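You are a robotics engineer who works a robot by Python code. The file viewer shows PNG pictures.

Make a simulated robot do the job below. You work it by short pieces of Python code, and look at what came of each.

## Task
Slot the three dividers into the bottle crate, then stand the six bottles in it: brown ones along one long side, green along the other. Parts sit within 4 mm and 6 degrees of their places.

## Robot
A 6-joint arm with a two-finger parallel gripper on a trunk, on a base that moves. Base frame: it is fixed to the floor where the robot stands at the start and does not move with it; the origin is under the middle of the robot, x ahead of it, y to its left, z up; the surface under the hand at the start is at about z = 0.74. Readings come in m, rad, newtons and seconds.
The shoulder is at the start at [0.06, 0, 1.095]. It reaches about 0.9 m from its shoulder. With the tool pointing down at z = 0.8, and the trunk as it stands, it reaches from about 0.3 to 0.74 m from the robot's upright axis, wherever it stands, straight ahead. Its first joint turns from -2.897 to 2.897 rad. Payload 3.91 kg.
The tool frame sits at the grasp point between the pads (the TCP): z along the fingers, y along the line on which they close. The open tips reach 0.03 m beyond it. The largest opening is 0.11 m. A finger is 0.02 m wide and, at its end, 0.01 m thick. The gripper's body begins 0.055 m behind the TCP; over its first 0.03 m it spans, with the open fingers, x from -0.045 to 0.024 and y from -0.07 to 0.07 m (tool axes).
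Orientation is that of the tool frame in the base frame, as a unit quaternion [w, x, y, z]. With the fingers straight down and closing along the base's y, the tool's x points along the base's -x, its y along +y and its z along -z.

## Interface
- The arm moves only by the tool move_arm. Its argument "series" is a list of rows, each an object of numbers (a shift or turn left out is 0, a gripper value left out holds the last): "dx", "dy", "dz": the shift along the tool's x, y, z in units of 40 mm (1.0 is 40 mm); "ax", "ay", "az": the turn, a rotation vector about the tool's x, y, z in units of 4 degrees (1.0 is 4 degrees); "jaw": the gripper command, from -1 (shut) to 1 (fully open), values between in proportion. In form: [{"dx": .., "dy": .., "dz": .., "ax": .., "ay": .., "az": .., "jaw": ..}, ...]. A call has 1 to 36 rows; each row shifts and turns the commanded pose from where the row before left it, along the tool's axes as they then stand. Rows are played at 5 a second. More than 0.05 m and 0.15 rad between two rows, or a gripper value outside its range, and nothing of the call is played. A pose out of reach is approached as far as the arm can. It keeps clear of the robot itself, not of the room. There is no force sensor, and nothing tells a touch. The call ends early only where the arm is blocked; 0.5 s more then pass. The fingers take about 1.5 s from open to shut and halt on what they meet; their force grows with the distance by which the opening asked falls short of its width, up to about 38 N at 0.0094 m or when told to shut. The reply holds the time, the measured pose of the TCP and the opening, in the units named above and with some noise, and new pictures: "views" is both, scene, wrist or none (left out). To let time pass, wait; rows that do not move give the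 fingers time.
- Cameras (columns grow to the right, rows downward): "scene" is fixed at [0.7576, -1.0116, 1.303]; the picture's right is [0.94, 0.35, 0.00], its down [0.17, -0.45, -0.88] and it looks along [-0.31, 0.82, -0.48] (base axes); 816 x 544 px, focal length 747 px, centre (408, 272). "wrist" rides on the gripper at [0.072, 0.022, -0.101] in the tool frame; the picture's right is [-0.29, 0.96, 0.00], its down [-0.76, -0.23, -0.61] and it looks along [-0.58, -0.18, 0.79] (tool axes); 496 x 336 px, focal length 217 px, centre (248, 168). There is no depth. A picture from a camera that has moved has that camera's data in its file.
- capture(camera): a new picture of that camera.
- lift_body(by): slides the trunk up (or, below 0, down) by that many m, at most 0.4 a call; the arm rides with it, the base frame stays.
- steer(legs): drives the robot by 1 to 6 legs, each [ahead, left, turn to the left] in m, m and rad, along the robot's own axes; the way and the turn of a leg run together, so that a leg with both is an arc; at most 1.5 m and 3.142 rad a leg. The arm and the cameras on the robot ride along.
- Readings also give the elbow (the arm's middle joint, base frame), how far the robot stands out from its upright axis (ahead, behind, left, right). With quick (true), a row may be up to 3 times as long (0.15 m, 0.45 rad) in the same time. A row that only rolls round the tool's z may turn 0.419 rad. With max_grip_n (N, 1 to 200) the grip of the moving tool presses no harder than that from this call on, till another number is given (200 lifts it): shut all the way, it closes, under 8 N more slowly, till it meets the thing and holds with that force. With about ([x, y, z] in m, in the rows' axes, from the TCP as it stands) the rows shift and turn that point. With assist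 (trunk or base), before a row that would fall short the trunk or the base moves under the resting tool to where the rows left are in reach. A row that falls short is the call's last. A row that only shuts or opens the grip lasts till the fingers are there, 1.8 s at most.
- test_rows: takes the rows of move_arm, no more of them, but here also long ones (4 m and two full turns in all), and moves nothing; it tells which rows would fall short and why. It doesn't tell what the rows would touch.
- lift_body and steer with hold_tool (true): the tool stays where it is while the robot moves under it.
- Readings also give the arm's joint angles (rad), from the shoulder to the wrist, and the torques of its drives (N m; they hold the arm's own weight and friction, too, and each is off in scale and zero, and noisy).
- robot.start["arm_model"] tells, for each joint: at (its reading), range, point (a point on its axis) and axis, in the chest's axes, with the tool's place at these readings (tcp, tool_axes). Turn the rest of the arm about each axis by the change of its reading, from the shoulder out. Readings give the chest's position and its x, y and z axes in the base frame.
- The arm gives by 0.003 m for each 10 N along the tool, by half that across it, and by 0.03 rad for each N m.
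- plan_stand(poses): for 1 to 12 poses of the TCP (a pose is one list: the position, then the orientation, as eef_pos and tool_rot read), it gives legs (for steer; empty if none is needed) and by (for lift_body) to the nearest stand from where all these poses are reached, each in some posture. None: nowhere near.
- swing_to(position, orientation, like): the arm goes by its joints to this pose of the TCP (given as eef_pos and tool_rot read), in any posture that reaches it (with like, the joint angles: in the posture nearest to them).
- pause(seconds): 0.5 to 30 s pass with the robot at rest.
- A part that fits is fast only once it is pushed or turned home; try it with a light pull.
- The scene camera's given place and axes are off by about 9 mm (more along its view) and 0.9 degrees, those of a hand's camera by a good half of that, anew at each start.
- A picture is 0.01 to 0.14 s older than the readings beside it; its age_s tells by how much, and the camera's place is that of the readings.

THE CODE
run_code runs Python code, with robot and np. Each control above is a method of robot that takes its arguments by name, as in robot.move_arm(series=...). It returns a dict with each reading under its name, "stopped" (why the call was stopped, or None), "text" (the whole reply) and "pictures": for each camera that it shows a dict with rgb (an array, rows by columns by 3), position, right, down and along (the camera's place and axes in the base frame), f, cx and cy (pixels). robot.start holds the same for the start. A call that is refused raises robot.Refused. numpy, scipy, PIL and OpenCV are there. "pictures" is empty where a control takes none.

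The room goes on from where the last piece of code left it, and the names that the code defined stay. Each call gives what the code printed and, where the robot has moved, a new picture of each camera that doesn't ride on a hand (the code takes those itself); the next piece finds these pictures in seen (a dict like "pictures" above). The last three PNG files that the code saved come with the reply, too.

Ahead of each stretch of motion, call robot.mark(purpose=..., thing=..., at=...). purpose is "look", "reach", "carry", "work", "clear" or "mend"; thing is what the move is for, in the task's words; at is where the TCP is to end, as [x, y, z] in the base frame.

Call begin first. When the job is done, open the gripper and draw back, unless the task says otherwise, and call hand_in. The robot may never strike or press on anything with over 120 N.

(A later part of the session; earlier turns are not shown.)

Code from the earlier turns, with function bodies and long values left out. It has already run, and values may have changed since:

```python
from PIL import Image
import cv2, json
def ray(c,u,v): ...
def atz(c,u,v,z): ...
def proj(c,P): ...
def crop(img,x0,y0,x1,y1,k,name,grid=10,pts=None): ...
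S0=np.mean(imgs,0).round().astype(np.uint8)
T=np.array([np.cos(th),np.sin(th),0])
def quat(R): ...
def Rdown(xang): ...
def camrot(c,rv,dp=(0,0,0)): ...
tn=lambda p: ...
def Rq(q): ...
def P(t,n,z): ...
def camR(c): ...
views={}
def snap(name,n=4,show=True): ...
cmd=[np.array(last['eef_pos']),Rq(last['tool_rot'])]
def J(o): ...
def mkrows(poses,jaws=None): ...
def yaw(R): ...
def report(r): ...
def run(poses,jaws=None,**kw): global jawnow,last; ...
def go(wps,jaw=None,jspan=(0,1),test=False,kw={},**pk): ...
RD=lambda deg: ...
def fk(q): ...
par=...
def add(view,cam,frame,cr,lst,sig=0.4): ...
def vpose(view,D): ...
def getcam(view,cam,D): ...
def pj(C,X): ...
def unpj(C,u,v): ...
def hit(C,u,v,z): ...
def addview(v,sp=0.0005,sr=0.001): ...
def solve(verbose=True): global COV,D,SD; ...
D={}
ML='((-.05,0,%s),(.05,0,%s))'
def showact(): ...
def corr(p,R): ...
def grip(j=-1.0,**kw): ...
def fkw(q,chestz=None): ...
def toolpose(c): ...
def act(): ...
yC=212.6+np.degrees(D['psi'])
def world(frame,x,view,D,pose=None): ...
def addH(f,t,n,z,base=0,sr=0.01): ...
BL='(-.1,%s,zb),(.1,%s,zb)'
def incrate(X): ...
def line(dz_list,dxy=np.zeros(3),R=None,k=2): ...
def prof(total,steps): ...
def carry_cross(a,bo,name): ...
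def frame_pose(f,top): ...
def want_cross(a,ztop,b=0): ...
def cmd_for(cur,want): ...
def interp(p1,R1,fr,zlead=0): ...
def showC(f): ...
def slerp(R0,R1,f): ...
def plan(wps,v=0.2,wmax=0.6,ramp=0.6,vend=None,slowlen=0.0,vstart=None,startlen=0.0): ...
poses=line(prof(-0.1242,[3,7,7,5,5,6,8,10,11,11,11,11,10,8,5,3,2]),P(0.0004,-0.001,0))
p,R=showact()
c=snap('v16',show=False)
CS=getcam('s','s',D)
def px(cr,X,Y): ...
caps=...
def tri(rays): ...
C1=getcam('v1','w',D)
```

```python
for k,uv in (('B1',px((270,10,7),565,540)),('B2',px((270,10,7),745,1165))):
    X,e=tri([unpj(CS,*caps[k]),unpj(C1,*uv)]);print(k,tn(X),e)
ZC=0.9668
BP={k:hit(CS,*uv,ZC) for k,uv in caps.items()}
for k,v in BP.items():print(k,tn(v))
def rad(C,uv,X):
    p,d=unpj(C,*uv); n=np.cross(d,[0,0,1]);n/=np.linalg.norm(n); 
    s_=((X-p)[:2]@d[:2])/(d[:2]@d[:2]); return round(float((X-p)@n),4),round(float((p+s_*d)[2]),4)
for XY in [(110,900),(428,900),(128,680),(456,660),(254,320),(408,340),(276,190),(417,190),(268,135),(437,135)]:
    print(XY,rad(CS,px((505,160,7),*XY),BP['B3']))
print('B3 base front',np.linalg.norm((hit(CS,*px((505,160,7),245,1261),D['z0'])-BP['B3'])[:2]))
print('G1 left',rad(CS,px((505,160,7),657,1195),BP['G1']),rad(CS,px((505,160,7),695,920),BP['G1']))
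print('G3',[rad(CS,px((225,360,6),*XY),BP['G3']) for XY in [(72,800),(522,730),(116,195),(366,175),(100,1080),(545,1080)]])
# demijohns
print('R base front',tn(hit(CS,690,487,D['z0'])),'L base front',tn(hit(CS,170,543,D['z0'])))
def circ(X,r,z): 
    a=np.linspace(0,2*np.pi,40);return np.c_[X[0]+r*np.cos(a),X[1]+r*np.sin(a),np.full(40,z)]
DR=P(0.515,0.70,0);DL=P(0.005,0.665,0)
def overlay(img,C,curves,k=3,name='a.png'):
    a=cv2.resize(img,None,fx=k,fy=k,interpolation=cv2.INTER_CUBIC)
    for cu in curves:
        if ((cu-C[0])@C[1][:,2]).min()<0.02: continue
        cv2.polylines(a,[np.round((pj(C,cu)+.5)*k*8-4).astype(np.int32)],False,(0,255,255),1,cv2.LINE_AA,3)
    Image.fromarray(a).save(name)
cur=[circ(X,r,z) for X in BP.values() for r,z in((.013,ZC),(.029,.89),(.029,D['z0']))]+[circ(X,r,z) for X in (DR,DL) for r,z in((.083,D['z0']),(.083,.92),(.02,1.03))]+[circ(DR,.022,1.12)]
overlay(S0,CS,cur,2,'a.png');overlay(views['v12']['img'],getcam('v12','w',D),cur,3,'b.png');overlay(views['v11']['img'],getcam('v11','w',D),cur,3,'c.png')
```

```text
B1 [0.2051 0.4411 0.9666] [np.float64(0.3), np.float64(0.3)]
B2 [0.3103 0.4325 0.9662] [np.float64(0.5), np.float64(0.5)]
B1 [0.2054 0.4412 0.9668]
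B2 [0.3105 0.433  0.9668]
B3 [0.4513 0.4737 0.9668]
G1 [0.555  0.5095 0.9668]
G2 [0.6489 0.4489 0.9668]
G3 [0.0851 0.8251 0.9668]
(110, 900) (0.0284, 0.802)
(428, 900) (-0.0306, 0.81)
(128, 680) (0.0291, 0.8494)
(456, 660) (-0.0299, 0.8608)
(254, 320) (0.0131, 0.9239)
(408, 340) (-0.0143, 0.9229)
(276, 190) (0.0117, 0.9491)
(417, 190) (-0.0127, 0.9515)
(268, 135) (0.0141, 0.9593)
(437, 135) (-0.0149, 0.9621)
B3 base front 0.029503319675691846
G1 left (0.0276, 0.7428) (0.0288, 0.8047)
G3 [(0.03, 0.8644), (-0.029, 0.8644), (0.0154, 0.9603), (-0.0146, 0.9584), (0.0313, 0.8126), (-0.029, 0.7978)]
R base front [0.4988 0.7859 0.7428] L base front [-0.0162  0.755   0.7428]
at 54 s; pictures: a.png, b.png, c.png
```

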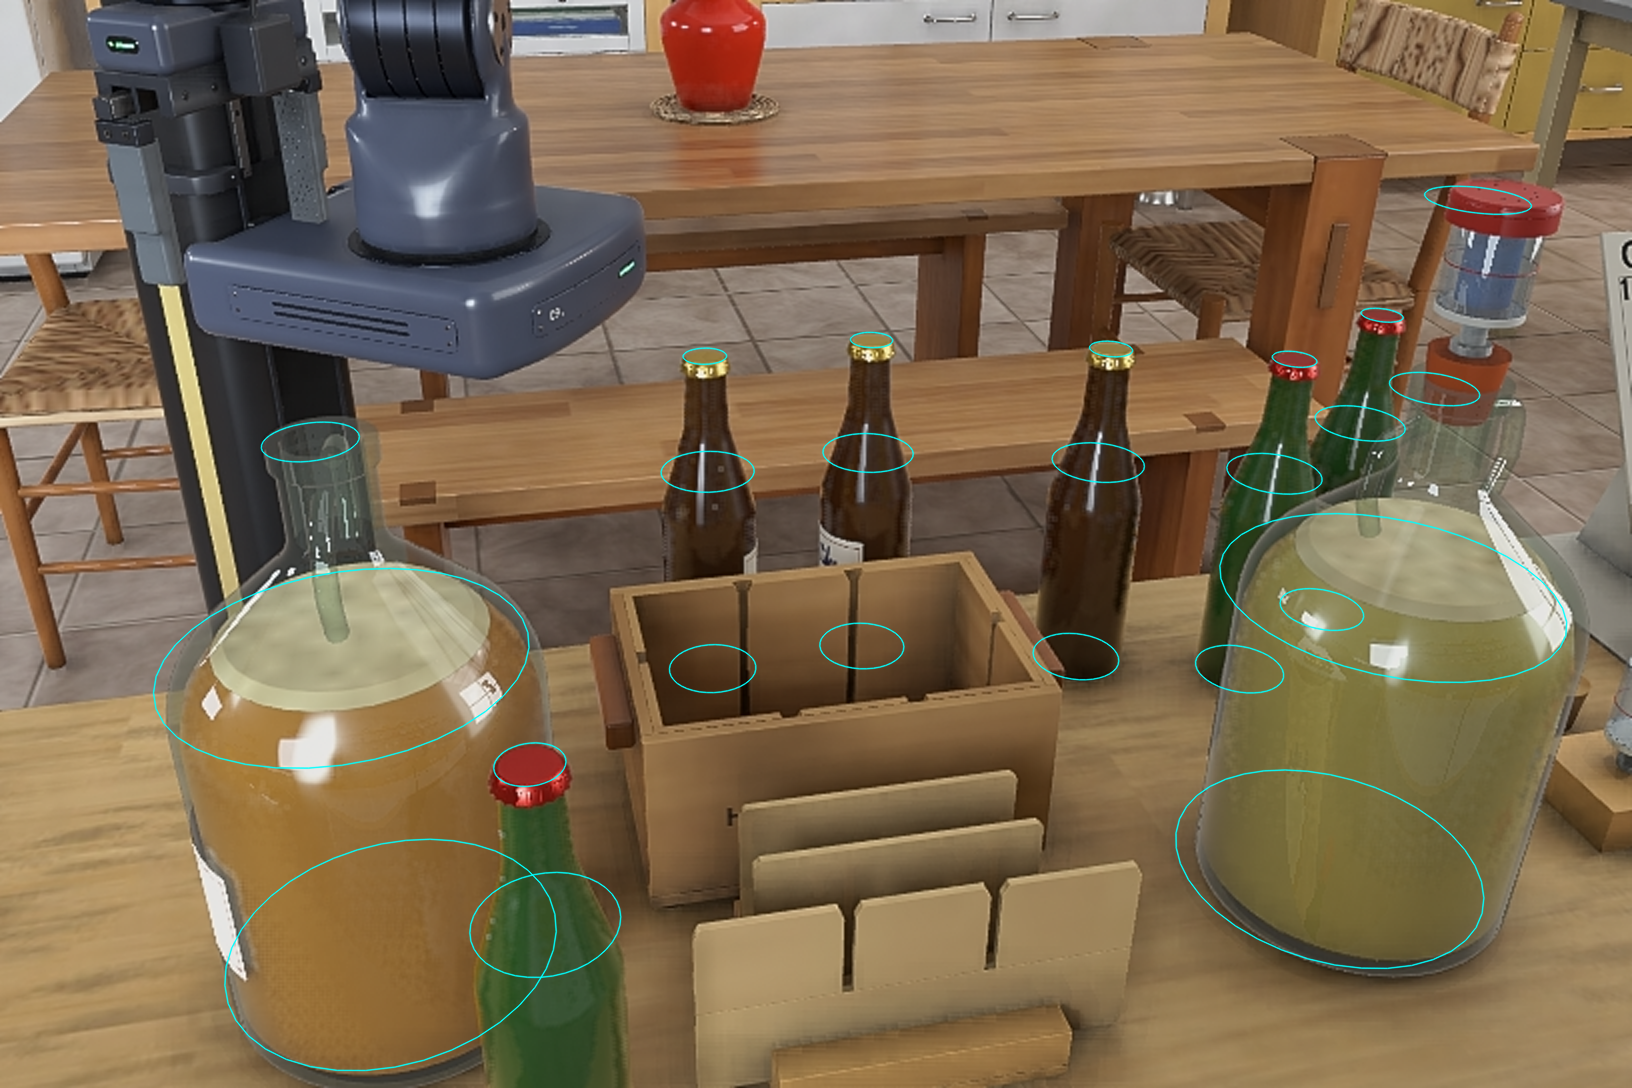

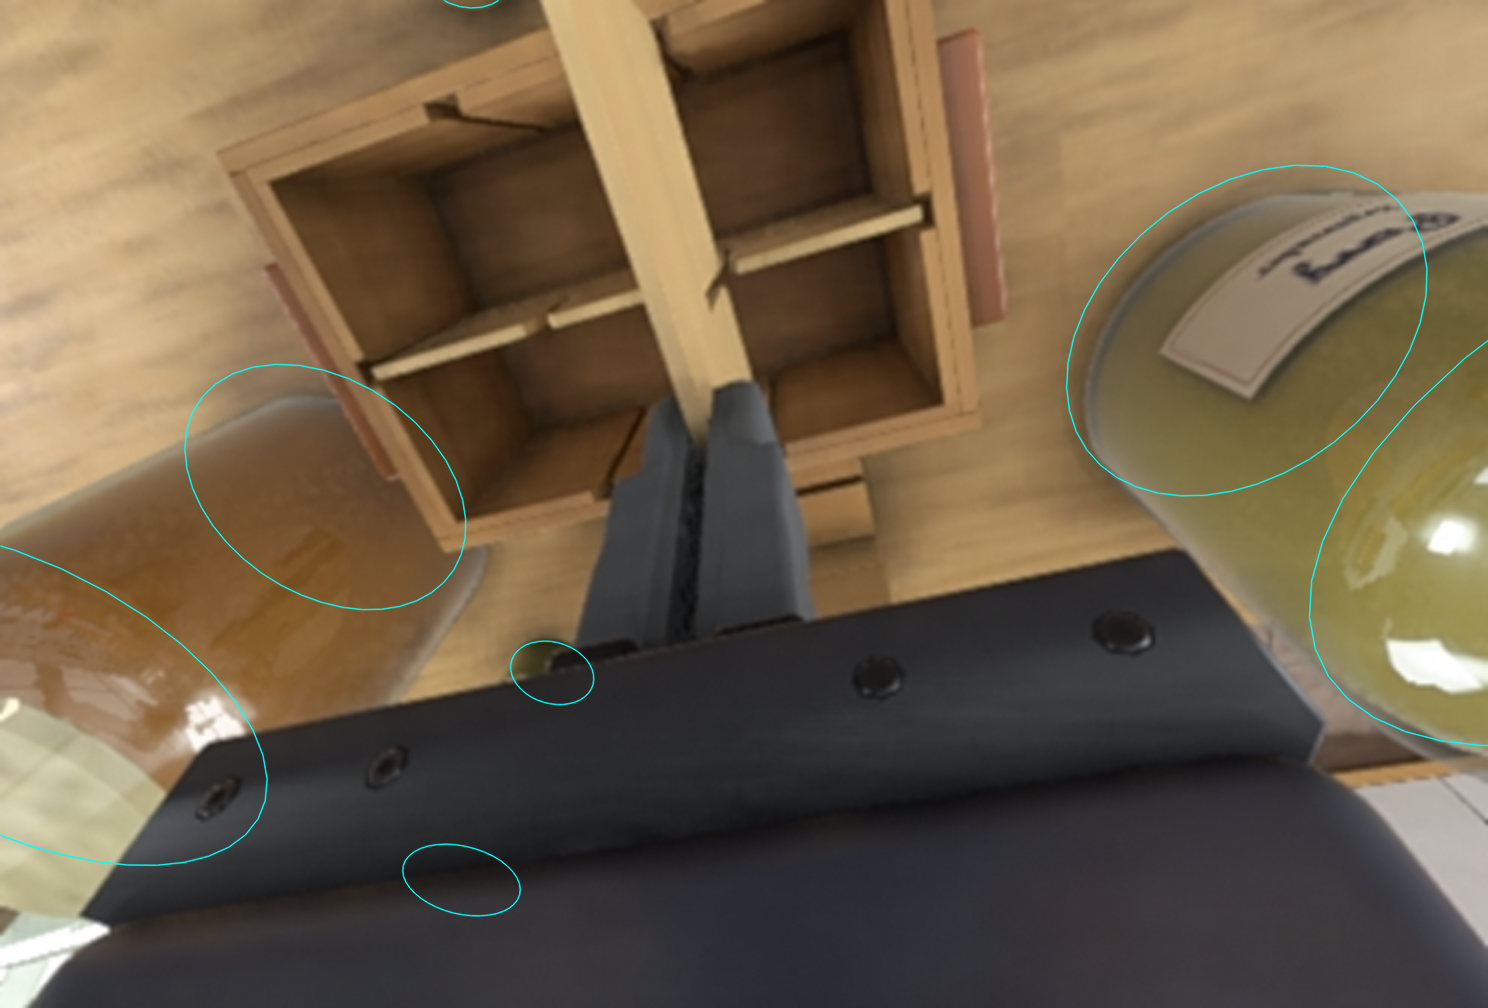

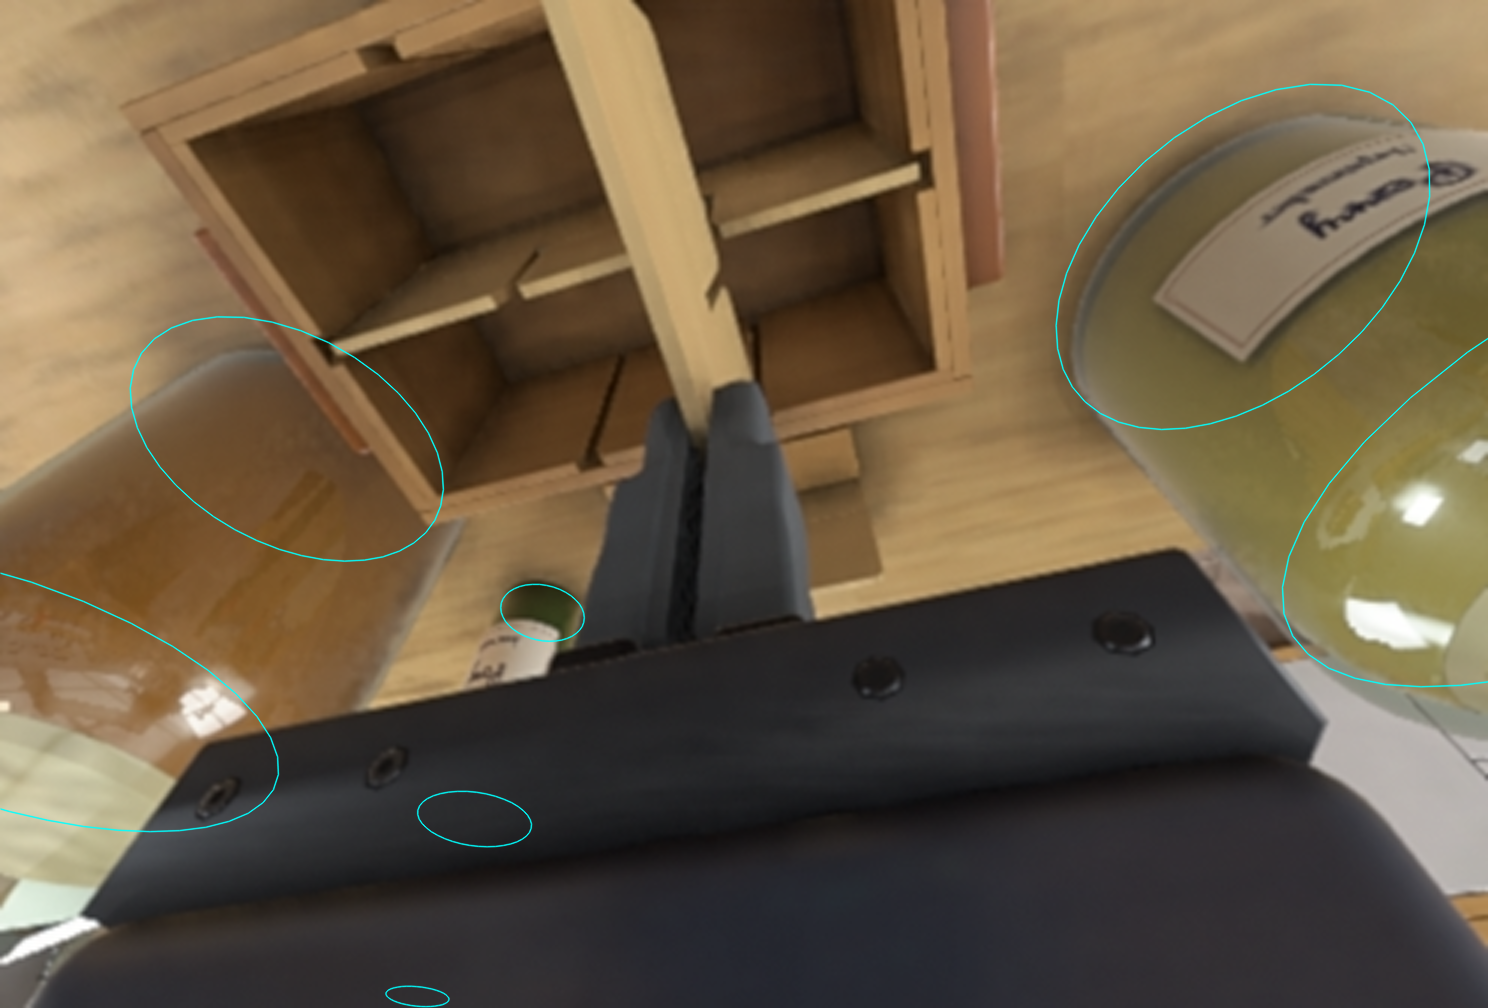

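```python
robot.mark(purpose='clear',thing='second cross divider',at=list(cmd[0]+[0,0,0.06]))
grip(J(0.024))
OFF=P(0.0006,0.0009,0.0003)
RB=RD(yC-90-0.1);ZG=0.951
gb=np.r_[BP['B1'][:2],ZG]
robot.mark(purpose='reach',thing='first brown bottle',at=list(gb))
t0,n0,_=tn(cmd[0]);t1,n1,_=tn(gb+OFF)
go([(P(t0,n0,0.895),RB),(P(t0-0.003,0.57,0.975),RB),(P(t1,n1+0.04,1.018),RB),(P(t1,n1+0.002,0.995),RB),(gb+OFF,RB)],jaw=J(0.056),jspan=(0.3,0.6),v=0.2,vend=0.08,slowlen=0.03)
p,R=showact();print(R.T@(BP['B1']-p))
def capview(name,X):
    c=snap(name,show=False);C=getcam(name,'w',D)
    pts=np.r_[pj(C,circ(X,.013,X[2]))]
    crop(c['img'],150,60,330,220,6,'a.png',pts=pts)
    return c
c=capview('b1g',BP['B1'])
```

```text
t 54.3 stopped None tn [0.2124 0.6027 0.8384] err mm [-4.  -1.6  0.2] roterr deg [ 0.4  -0.22  0.23] open 0.0241 
 q [-0.075, 0.97, 0.0, 1.499, -0.005, 0.681, 0.077] tau [-0.63, -18.07, 0.25, -2.31, 0.0, -0.13, 0.09] chest [0.1853, 0.0262, 1.0952]
t 58.1 stopped None tn [0.2066 0.4415 0.9508] err mm [ 0.6 -0.6 -0.5] roterr deg [ 0.03 -0.41  0.23] open 0.0552 
 q [-0.093, 0.424, 0.0, 2.051, -0.007, 0.667, 0.098] tau [-0.63, -9.09, 0.19, -2.8, 0.0, -0.17, 0.12] chest [0.1846, 0.0275, 1.0937]
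actual [0.2059 0.4419 0.9511] yaw 123.68 tilt(t,n) deg [-0.3025  0.0437] act-cmd mm [-0.1 -0.2 -0.2]
[ 0.0007 -0.0006 -0.0157]
b1g cam in tool [ 0.0714  0.0203 -0.1013] spread [0. 0. 0.]
at 58 s; pictures: scene, a.png
```

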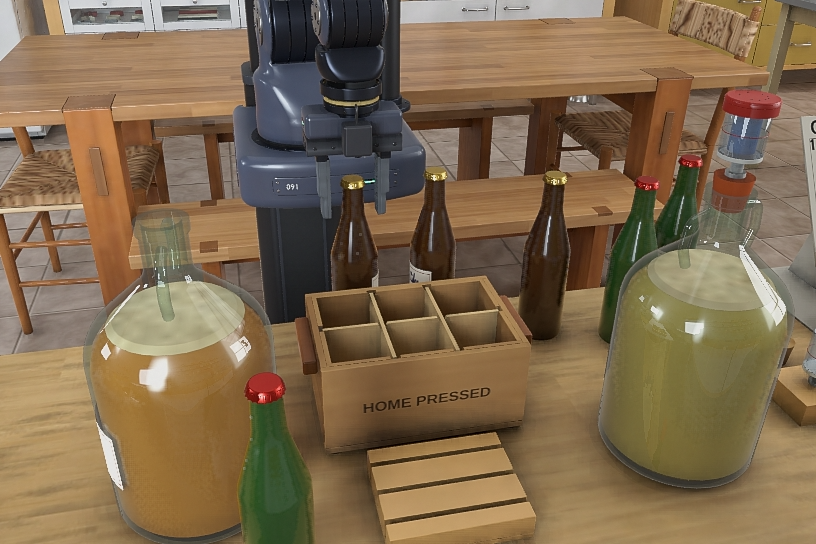

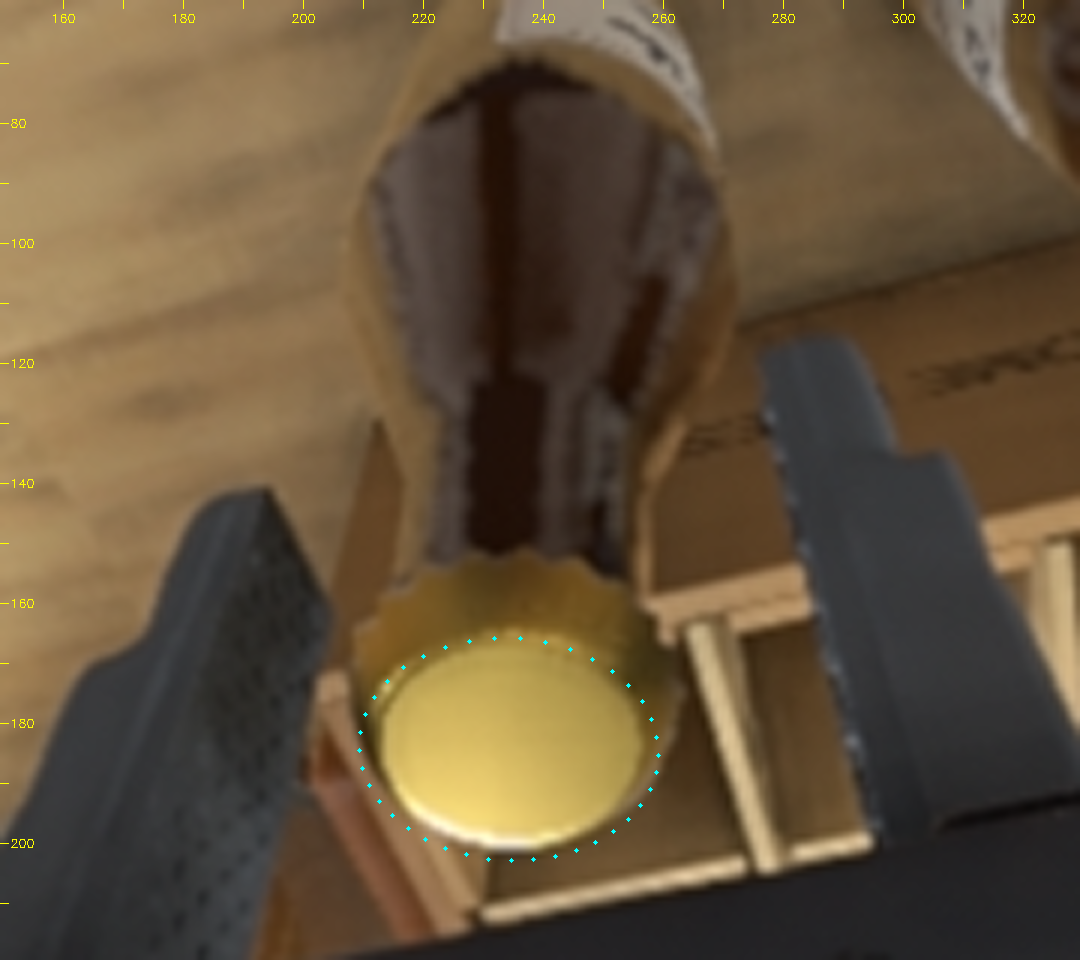

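```python
grip()
c=capview('b1c',BP['B1'])
def cell(i,j,z): return world('c',(i*0.0678,j*0.0339,z),None,D)
robot.mark(purpose='carry',thing='first brown bottle',at=list(cell(-1,-1,0.959)))
tg=cell(-1,-1,1.075)+P(0.0003,0.0015,0.001)
t0,n0,_=tn(cmd[0]);t1,n1,_=tn(tg)
go([(P(t0,n0,1.02),RB),(P(t0-0.002,n0+0.012,1.075),RB),(P((t0+t1)/2,(n0+n1)/2+0.005,1.092),RB),(tg,RB)],v=0.17,vstart=0.06,startlen=0.01)
p,R=showact();print(incrate(p))
prof_b=[(0,.0125),(.0075,.0148),(.0076,.0121),(.016,.0122),(.043,.0137),(.106,.0295),(.224,.0295)]
def silh(C,top,axis,prof=prof_b,n=60):
    out=[]
    ds=np.interp(np.linspace(0,1,n),np.linspace(0,1,2),[0.008,0.224])
    for sgn in(1,-1):
        L=[]
        for d in ds:
            r=np.interp(d,[x[0] for x in prof],[x[1] for x in prof]);X=top+axis*d
            v=X-C[0];v=v-axis*(v@axis);dist=np.linalg.norm(v);v/=dist;u=np.cross(axis,v)
            L.append(X+r*(sgn*u*np.sqrt(1-(r/dist)**2)-v*r/dist))
        out.append(np.array(L))
    return out
def ring(X,axis,r,n=40):
    u=np.cross(axis,T);u/=np.linalg.norm(u);v=np.cross(axis,u);a=np.linspace(0,2*np.pi,n)[:,None]
    return X+r*(np.cos(a)*u+np.sin(a)*v)
def hoverview(name,top_t,axis_t,sbox):
    c=snap(name,show=False);p,R=toolpose(c);top=p+R@top_t;ax=R@axis_t
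    C=getcam(name,'w',D);CS=getcam('s','s',D)
    cr=[world('c',(a,b,D['zt']),None,D) for a in(-D['Ia'],D['Ia']) for b in(-D['Ib'],D['Ib'])]+[world('c',(a,b,0.851),None,D) for a in(-D['g'],D['g']) for b in(-D['Ib'],0,D['Ib'])]
    crop(c['img'],140,0,350,215,6,'a.png',pts=pj(C,np.r_[ring(top,ax,.012,24),ring(top+ax*.224,ax,.0295,30),ring(top+ax*.106,ax,.0295,30),cr]))
    crop(c['simg'],*sbox,5,'b.png',pts=pj(CS,np.concatenate(silh(CS,top,ax,n=25)+[ring(top,ax,.012,16),ring(top+ax*.224,ax,.0295,30),cr])))
    print('model top',incrate(top),'bottom',incrate(top+ax*.224))
    return c
pg,Rg=toolpose(views['b1c']);top_t=Rg.T@(BP['B1']-pg);top_t[1]=0;axis_t=Rg.T@np.array([0,0,-1.]);print(top_t,axis_t)
c=hoverview('b1h',top_t,axis_t,(280,70,440,340))
```

```text
t 58.9 stopped None tn [0.2068 0.4413 0.9503] err mm [ 0.8 -0.8 -1. ] roterr deg [ 0.03 -0.41  0.23] open 0.0283 
 q [-0.096, 0.426, 0.0, 2.051, -0.012, 0.667, 0.103] tau [-1.06, -10.69, -0.24, -2.78, 0.1, -0.21, 0.1] chest [0.1847, 0.0274, 1.0937]
b1c cam in tool [ 0.0707  0.0208 -0.1006] spread [0. 0. 0.]
t 61.5 stopped None tn [0.1805 0.5531 1.0756] err mm [-0.7 -0.9 -0.4] roterr deg [-0.01 -0.26  0.18] open 0.0284 
 q [-0.007, 0.414, 0.0, 1.557, -0.007, 1.171, 0.009] tau [-0.71, -14.56, 0.06, -6.79, 0.05, -0.1, 0.03] chest [0.1848, 0.0271, 1.0937]
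actual [0.1816 0.5542 1.0759] yaw 123.63 tilt(t,n) deg [-0.3628 -0.0033] act-cmd mm [ 0.4  0.2 -0.1]
[-0.0672 -0.0322  1.0759]
[ 0.0008  0.     -0.0166] [-0.0009  0.0075  1.    ]
b1h cam in tool [ 0.07    0.0233 -0.1012] spread [0. 0. 0.]
model top [-0.0671 -0.033   1.0925] bottom [-0.0668 -0.0329  0.8685]
at 62 s; pictures: scene, a.png, b.png
```

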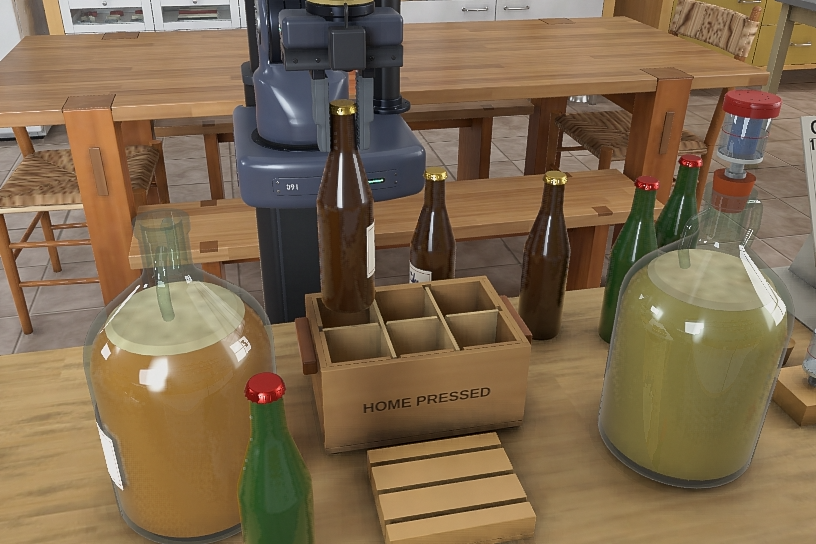

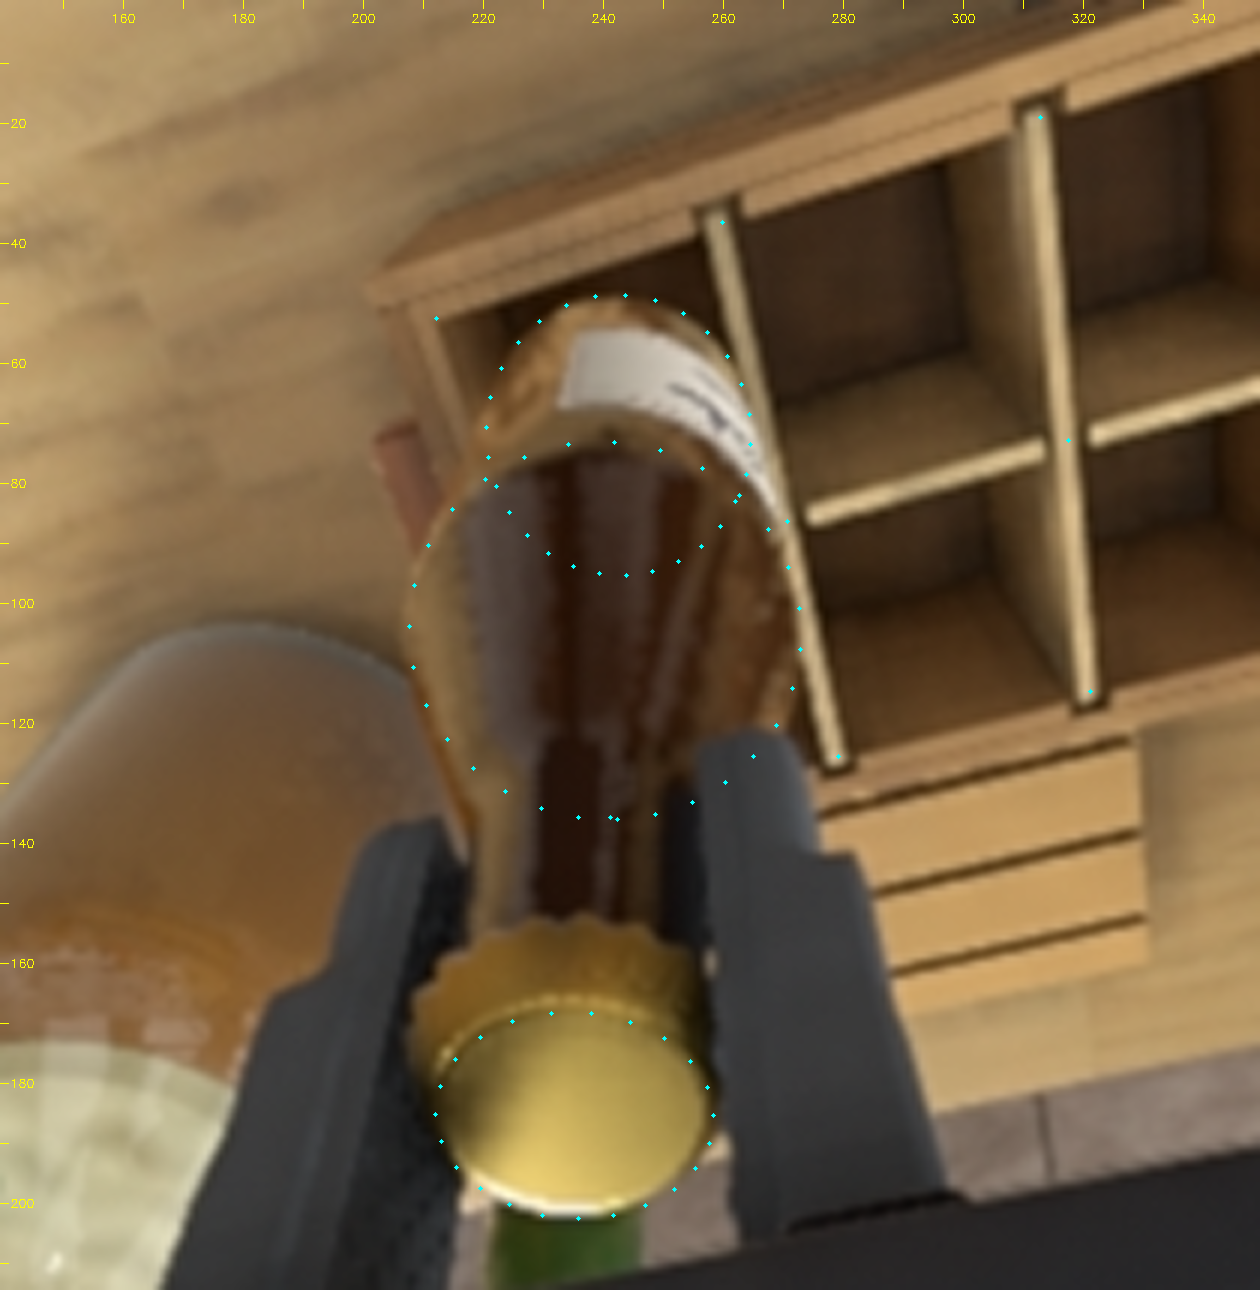

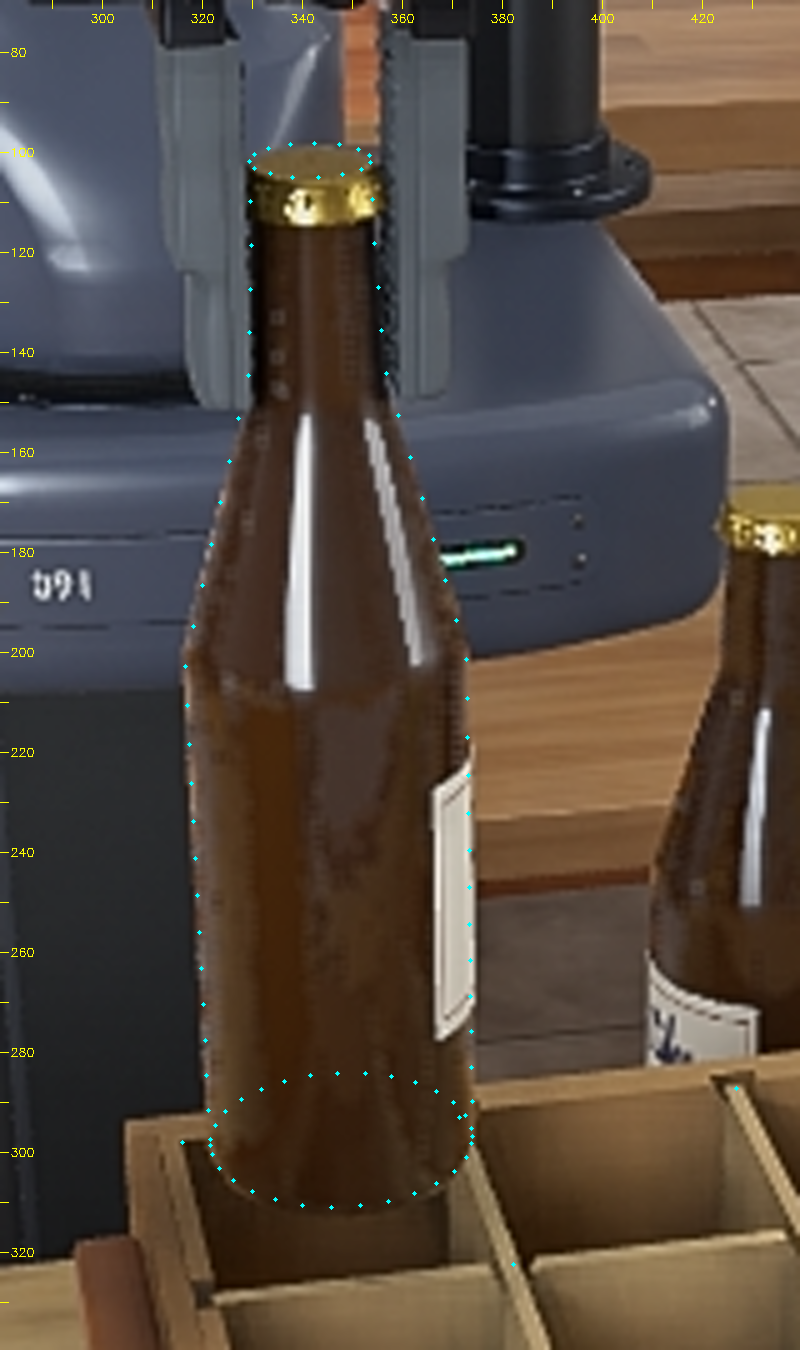

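```python
STEPS=[4,7,7,6,7,10,13,15,15,14,11,7,4,2]
run(line(prof(-0.1185,STEPS),P(-0.0012,-0.001,0)));p,R=showact();print(incrate(p))
c=hoverview('b1d',top_t,axis_t,(280,160,440,380))
```

```text
t 64.6 stopped None tn [0.179  0.5541 0.9608] err mm [-1.1  1.1  3.3] roterr deg [-0.01 -0.26  0.18] open 0.0284 
 q [-0.002, 0.607, 0.0, 1.682, -0.007, 0.85, 0.003] tau [-0.76, -11.03, -0.18, -2.07, -0.19, 0.13, 0.1] chest [0.1847, 0.0274, 1.094]
actual [0.1797 0.5544 0.9613] yaw 123.71 tilt(t,n) deg [-0.2947  0.0068] act-cmd mm [-0.3  1.3  3.8]
[-0.069  -0.0321  0.9613]
b1d cam in tool [ 0.0711  0.0226 -0.1016] spread [0. 0. 0.]
model top [-0.069  -0.0329  0.978 ] bottom [-0.0684 -0.0327  0.754 ]
at 65 s; pictures: scene, a.png, b.png
```

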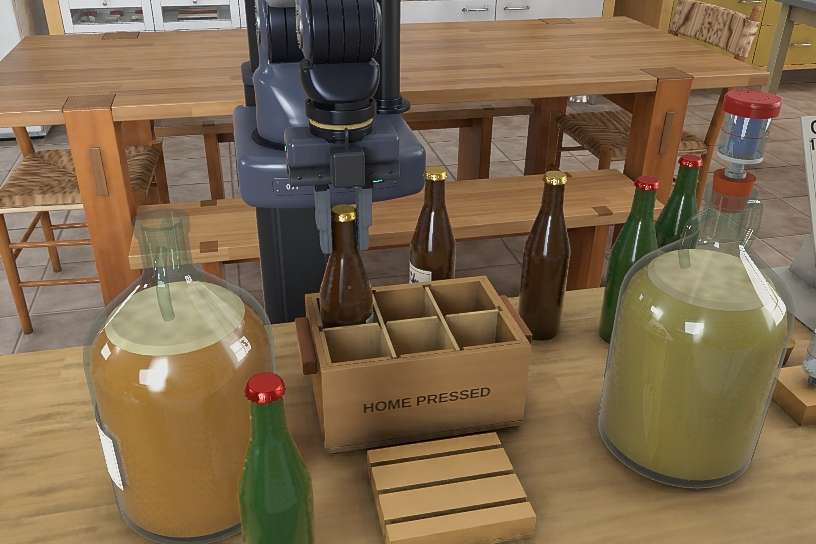

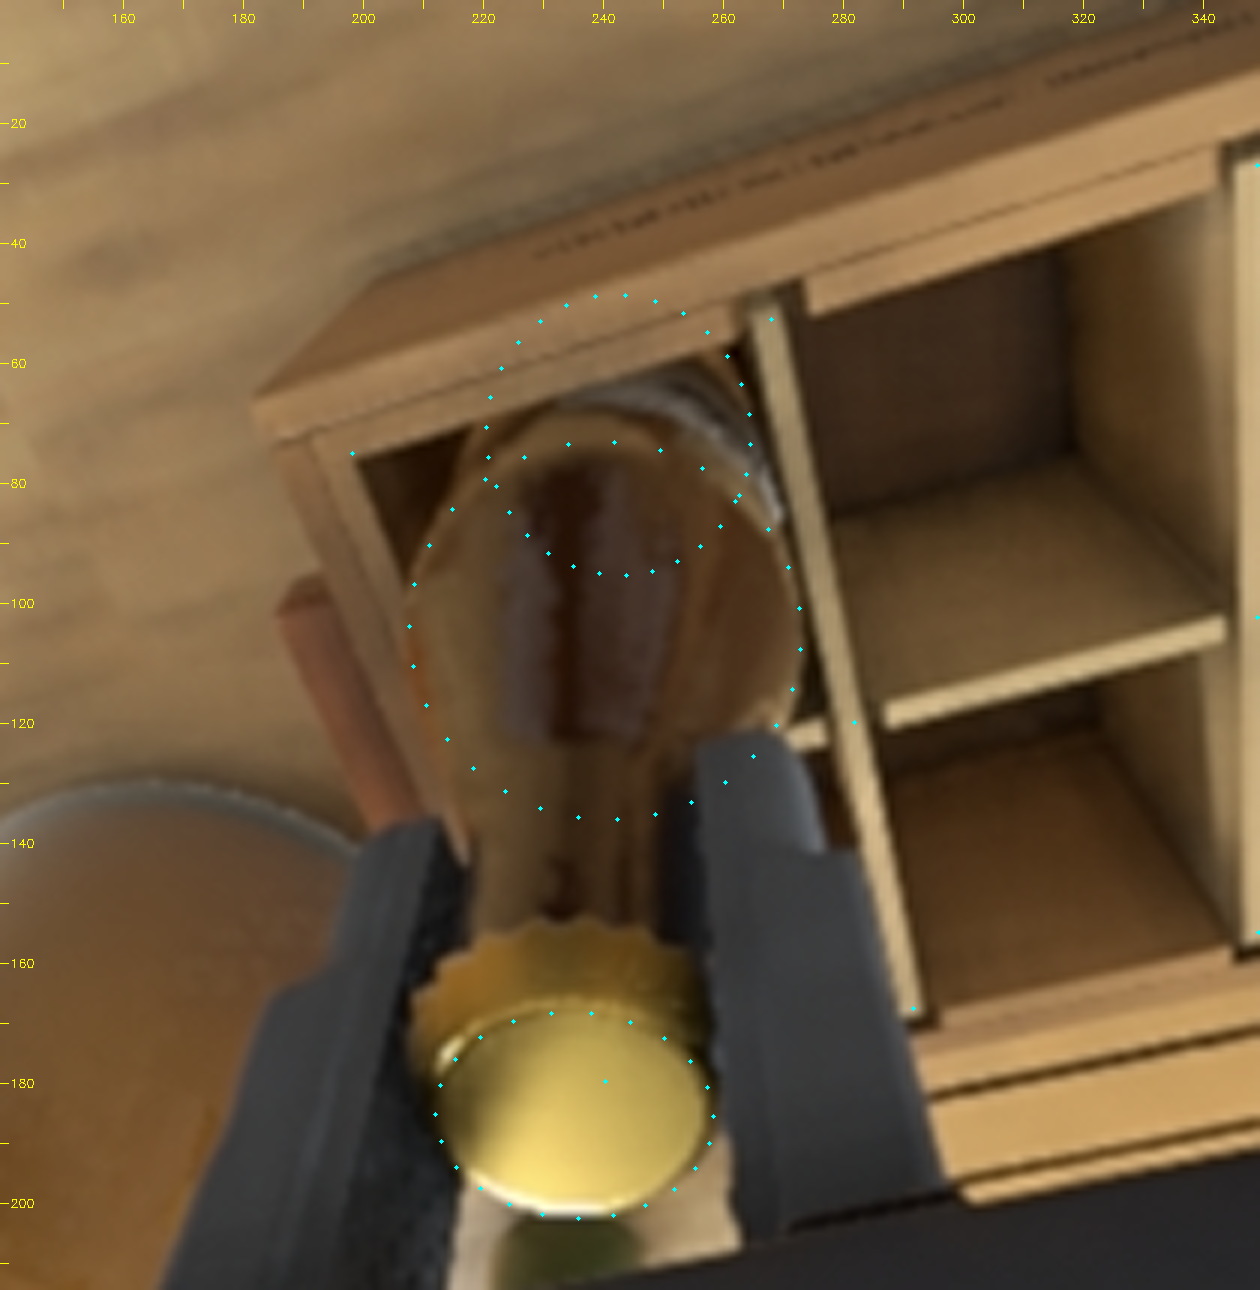

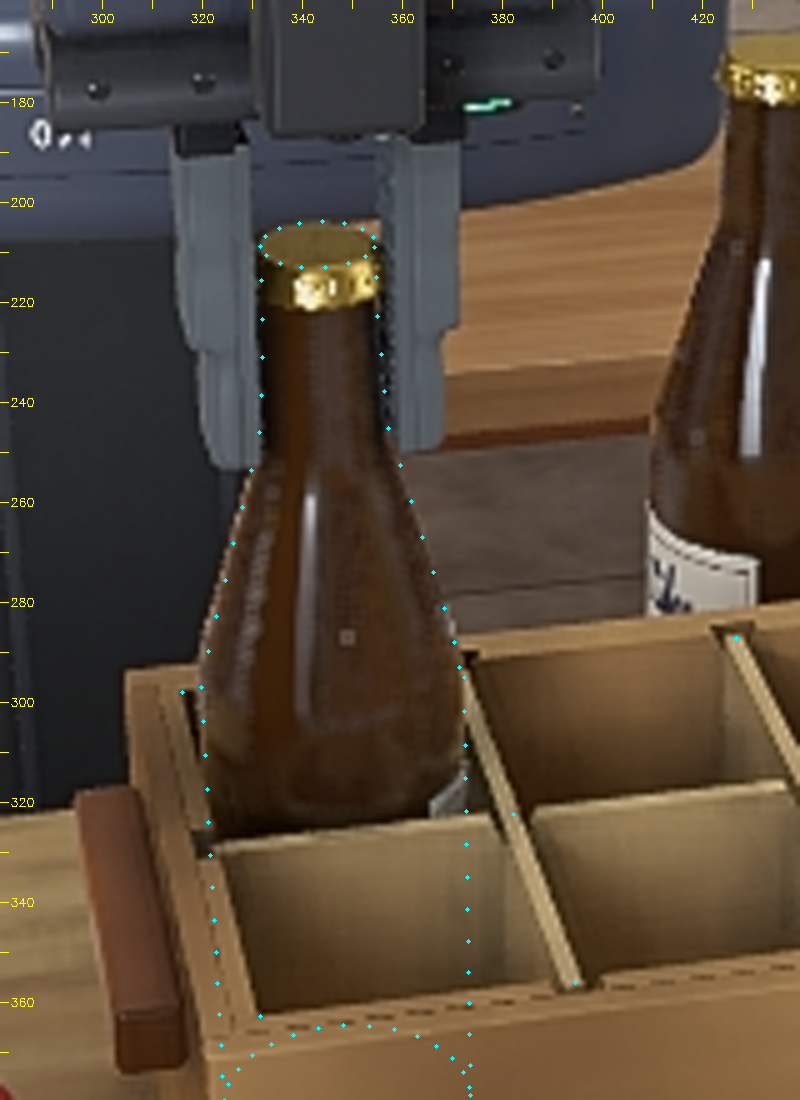

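```python
def release(name):
    robot.mark(purpose='clear',thing=name,at=list(cmd[0]+[0,0,0.06]))
    grip(J(0.054))
def reach(key,name,Rg=None,via=[],zt=1.024):
    Rg=RB if Rg is None else Rg
    gb=np.r_[BP[key][:2],ZG];robot.mark(purpose='reach',thing=name,at=list(gb))
    a=tn(cmd[0]);b=tn(gb+OFF);u=(b-a)[:2];u/=np.linalg.norm(u);R0=cmd[1].copy()
    go([(P(a[0],a[1],0.992),R0),(P(*(a[:2]+u*0.022),zt),slerp(R0,Rg,.05))]+via+[(P(*(b[:2]-u*0.022),zt-0.008),slerp(R0,Rg,.95)),(P(b[0],b[1],0.987),Rg),(gb+OFF,Rg)],v=0.22,vend=0.09,slowlen=0.025)
    p,R=showact();print('cap in tool',R.T@(BP[key]-p))
    return capview(key+'g',BP[key])
release('first brown bottle')
c=reach('B2','second brown bottle')
```

```text
t 65.5 stopped None tn [0.1786 0.5534 0.9575] err mm [-1.5  0.4  0. ] roterr deg [-0.01 -0.26  0.18] open 0.0543 
 q [-0.003, 0.614, 0.0, 1.688, -0.007, 0.84, 0.005] tau [-0.61, -13.17, -0.13, -3.76, -0.01, -0.01, 0.09] chest [0.1848, 0.0272, 1.0937]
t 68.0 stopped None tn [0.3122 0.4317 0.9518] err mm [ 1.1 -2.2  0.5] roterr deg [ 0.04 -0.16  0.33] open 0.0543 
 q [-0.424, 0.461, 0.0, 1.983, 0.0, 0.7, 0.422] tau [-0.07, -10.0, 0.0, -2.63, 0.09, -0.15, -0.03] chest [0.1849, 0.0277, 1.0937]
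actual [0.3128 0.4325 0.9518] yaw 123.76 tilt(t,n) deg [-0.0785 -0.1764] act-cmd mm [ 1.8 -1.4  0.5]
cap in tool [-0.0004 -0.0024 -0.015 ]
B2g cam in tool [ 0.0706  0.0224 -0.1011] spread [0. 0. 0.]
at 68 s; pictures: scene, a.png
```

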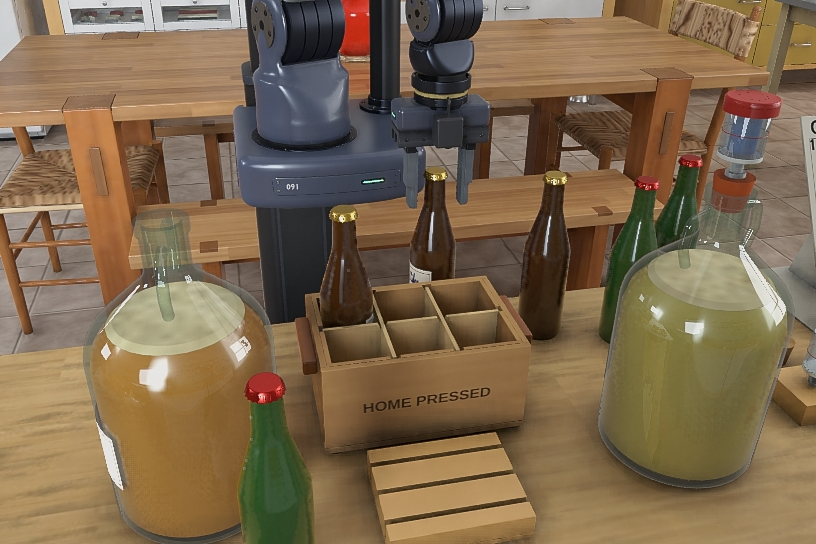

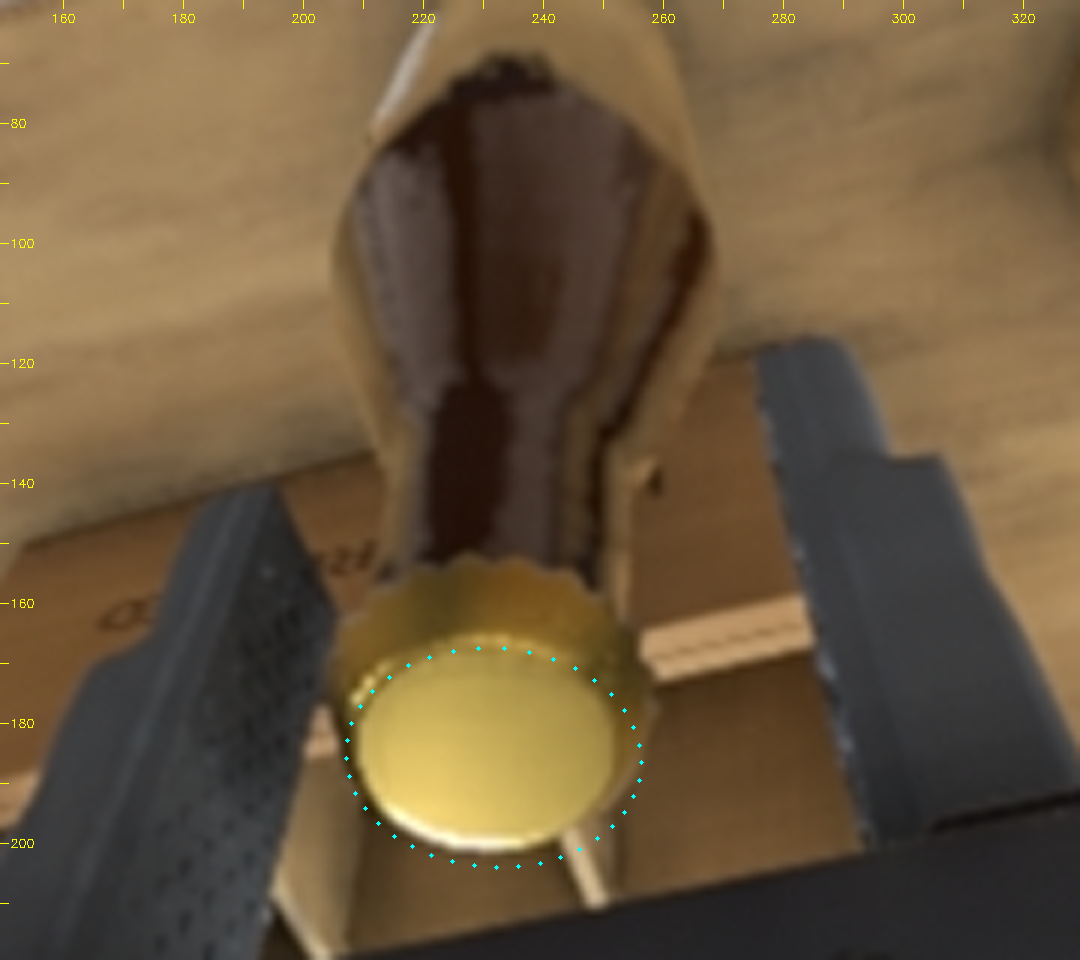

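```python
def capfix(key,X,Y):
    C=getcam(key+'g','w',D);p,R=toolpose(views[key+'g'])
    Xc=hit(C,*px((150,60,6),X,Y),ZC-0.0005); d=R.T@(Xc-p);print('cap in tool (picture)',d);return d,R
def centre_close(key,X,Y):
    global top_t,axis_t
    d,R=capfix(key,X,Y)
    if abs(d[1])>0.0012 or abs(d[0])>0.003:
        sh=R[:,1]*d[1]+(R[:,0]*d[0] if abs(d[0])>0.003 else 0);sh[2]=0
        q=(cmd[0]+sh,cmd[1].copy()); run([q,q],[J(0.042),-1.0])
        if abs(d[0])>0.003:d[0]=0
    else: grip()
    p,R=act();top_t=np.array([d[0],0,d[2]]);axis_t=R.T@np.array([0,0,-1.])
def carry(name,i,j,mid,zc=1.092,Rp=None,off=P(0,0.0005,0.0005)):
    Rp=RB if Rp is None else Rp
    robot.mark(purpose='carry',thing=name,at=list(cell(i,j,0.961)))
    tg=cell(i,j,1.0905)-Rp@top_t+off;a=tn(cmd[0]);R0=cmd[1].copy()
    u=np.array(mid[0][:2])-a[:2];u/=np.linalg.norm(u)
    wp=[(P(a[0],a[1],1.02),R0),(P(*(a[:2]+u*0.012),zc-0.017),R0)]+[(P(m[0],m[1],zc),slerp(R0,Rp,(k+1)/(len(mid)+.3))) for k,m in enumerate(mid)]+[(tg,Rp)]
    go(wp,v=0.18,vstart=0.06,startlen=0.01)
    p,R=showact()
centre_close('B2',486,748)
carry('second brown bottle',0,-1,[(0.275,0.50)])
c=hoverview('B2h',top_t,axis_t,(330,70,490,340))
```

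```text
cap in tool (picture) [ 0.0013 -0.0026 -0.0145]
t 68.7 stopped None tn [0.309  0.4342 0.9518] err mm [0.5 0.2 0.5] roterr deg [ 0.14 -0.21  0.33] open 0.0278 
 q [-0.417, 0.461, 0.0, 1.983, -0.003, 0.702, 0.419] tau [-1.0, -9.63, -0.15, -2.61, 0.1, -0.05, 0.05] chest [0.1849, 0.0276, 1.0937]
t 71.8 stopped None tn [0.2477 0.5523 1.0762] err mm [-1.1 -0.9 -0.3] roterr deg [ 0.14 -0.21  0.33] open 0.0278 
 q [-0.164, 0.428, 0.0, 1.536, -0.002, 1.182, 0.164] tau [-0.65, -14.77, 0.03, -6.69, 0.02, -0.05, 0.03] chest [0.185, 0.0272, 1.0937]
actual [0.2486 0.5521 1.0761] yaw 123.66 tilt(t,n) deg [-0.1941 -0.2316] act-cmd mm [-0.1 -1.  -0.3]
B2h cam in tool [ 0.0717  0.0232 -0.1008] spread [0. 0. 0.]
model top [-0.     -0.0343  1.0907] bottom [ 0.0002 -0.0343  0.8667]
at 72 s; pictures: scene, a.png, b.png
```

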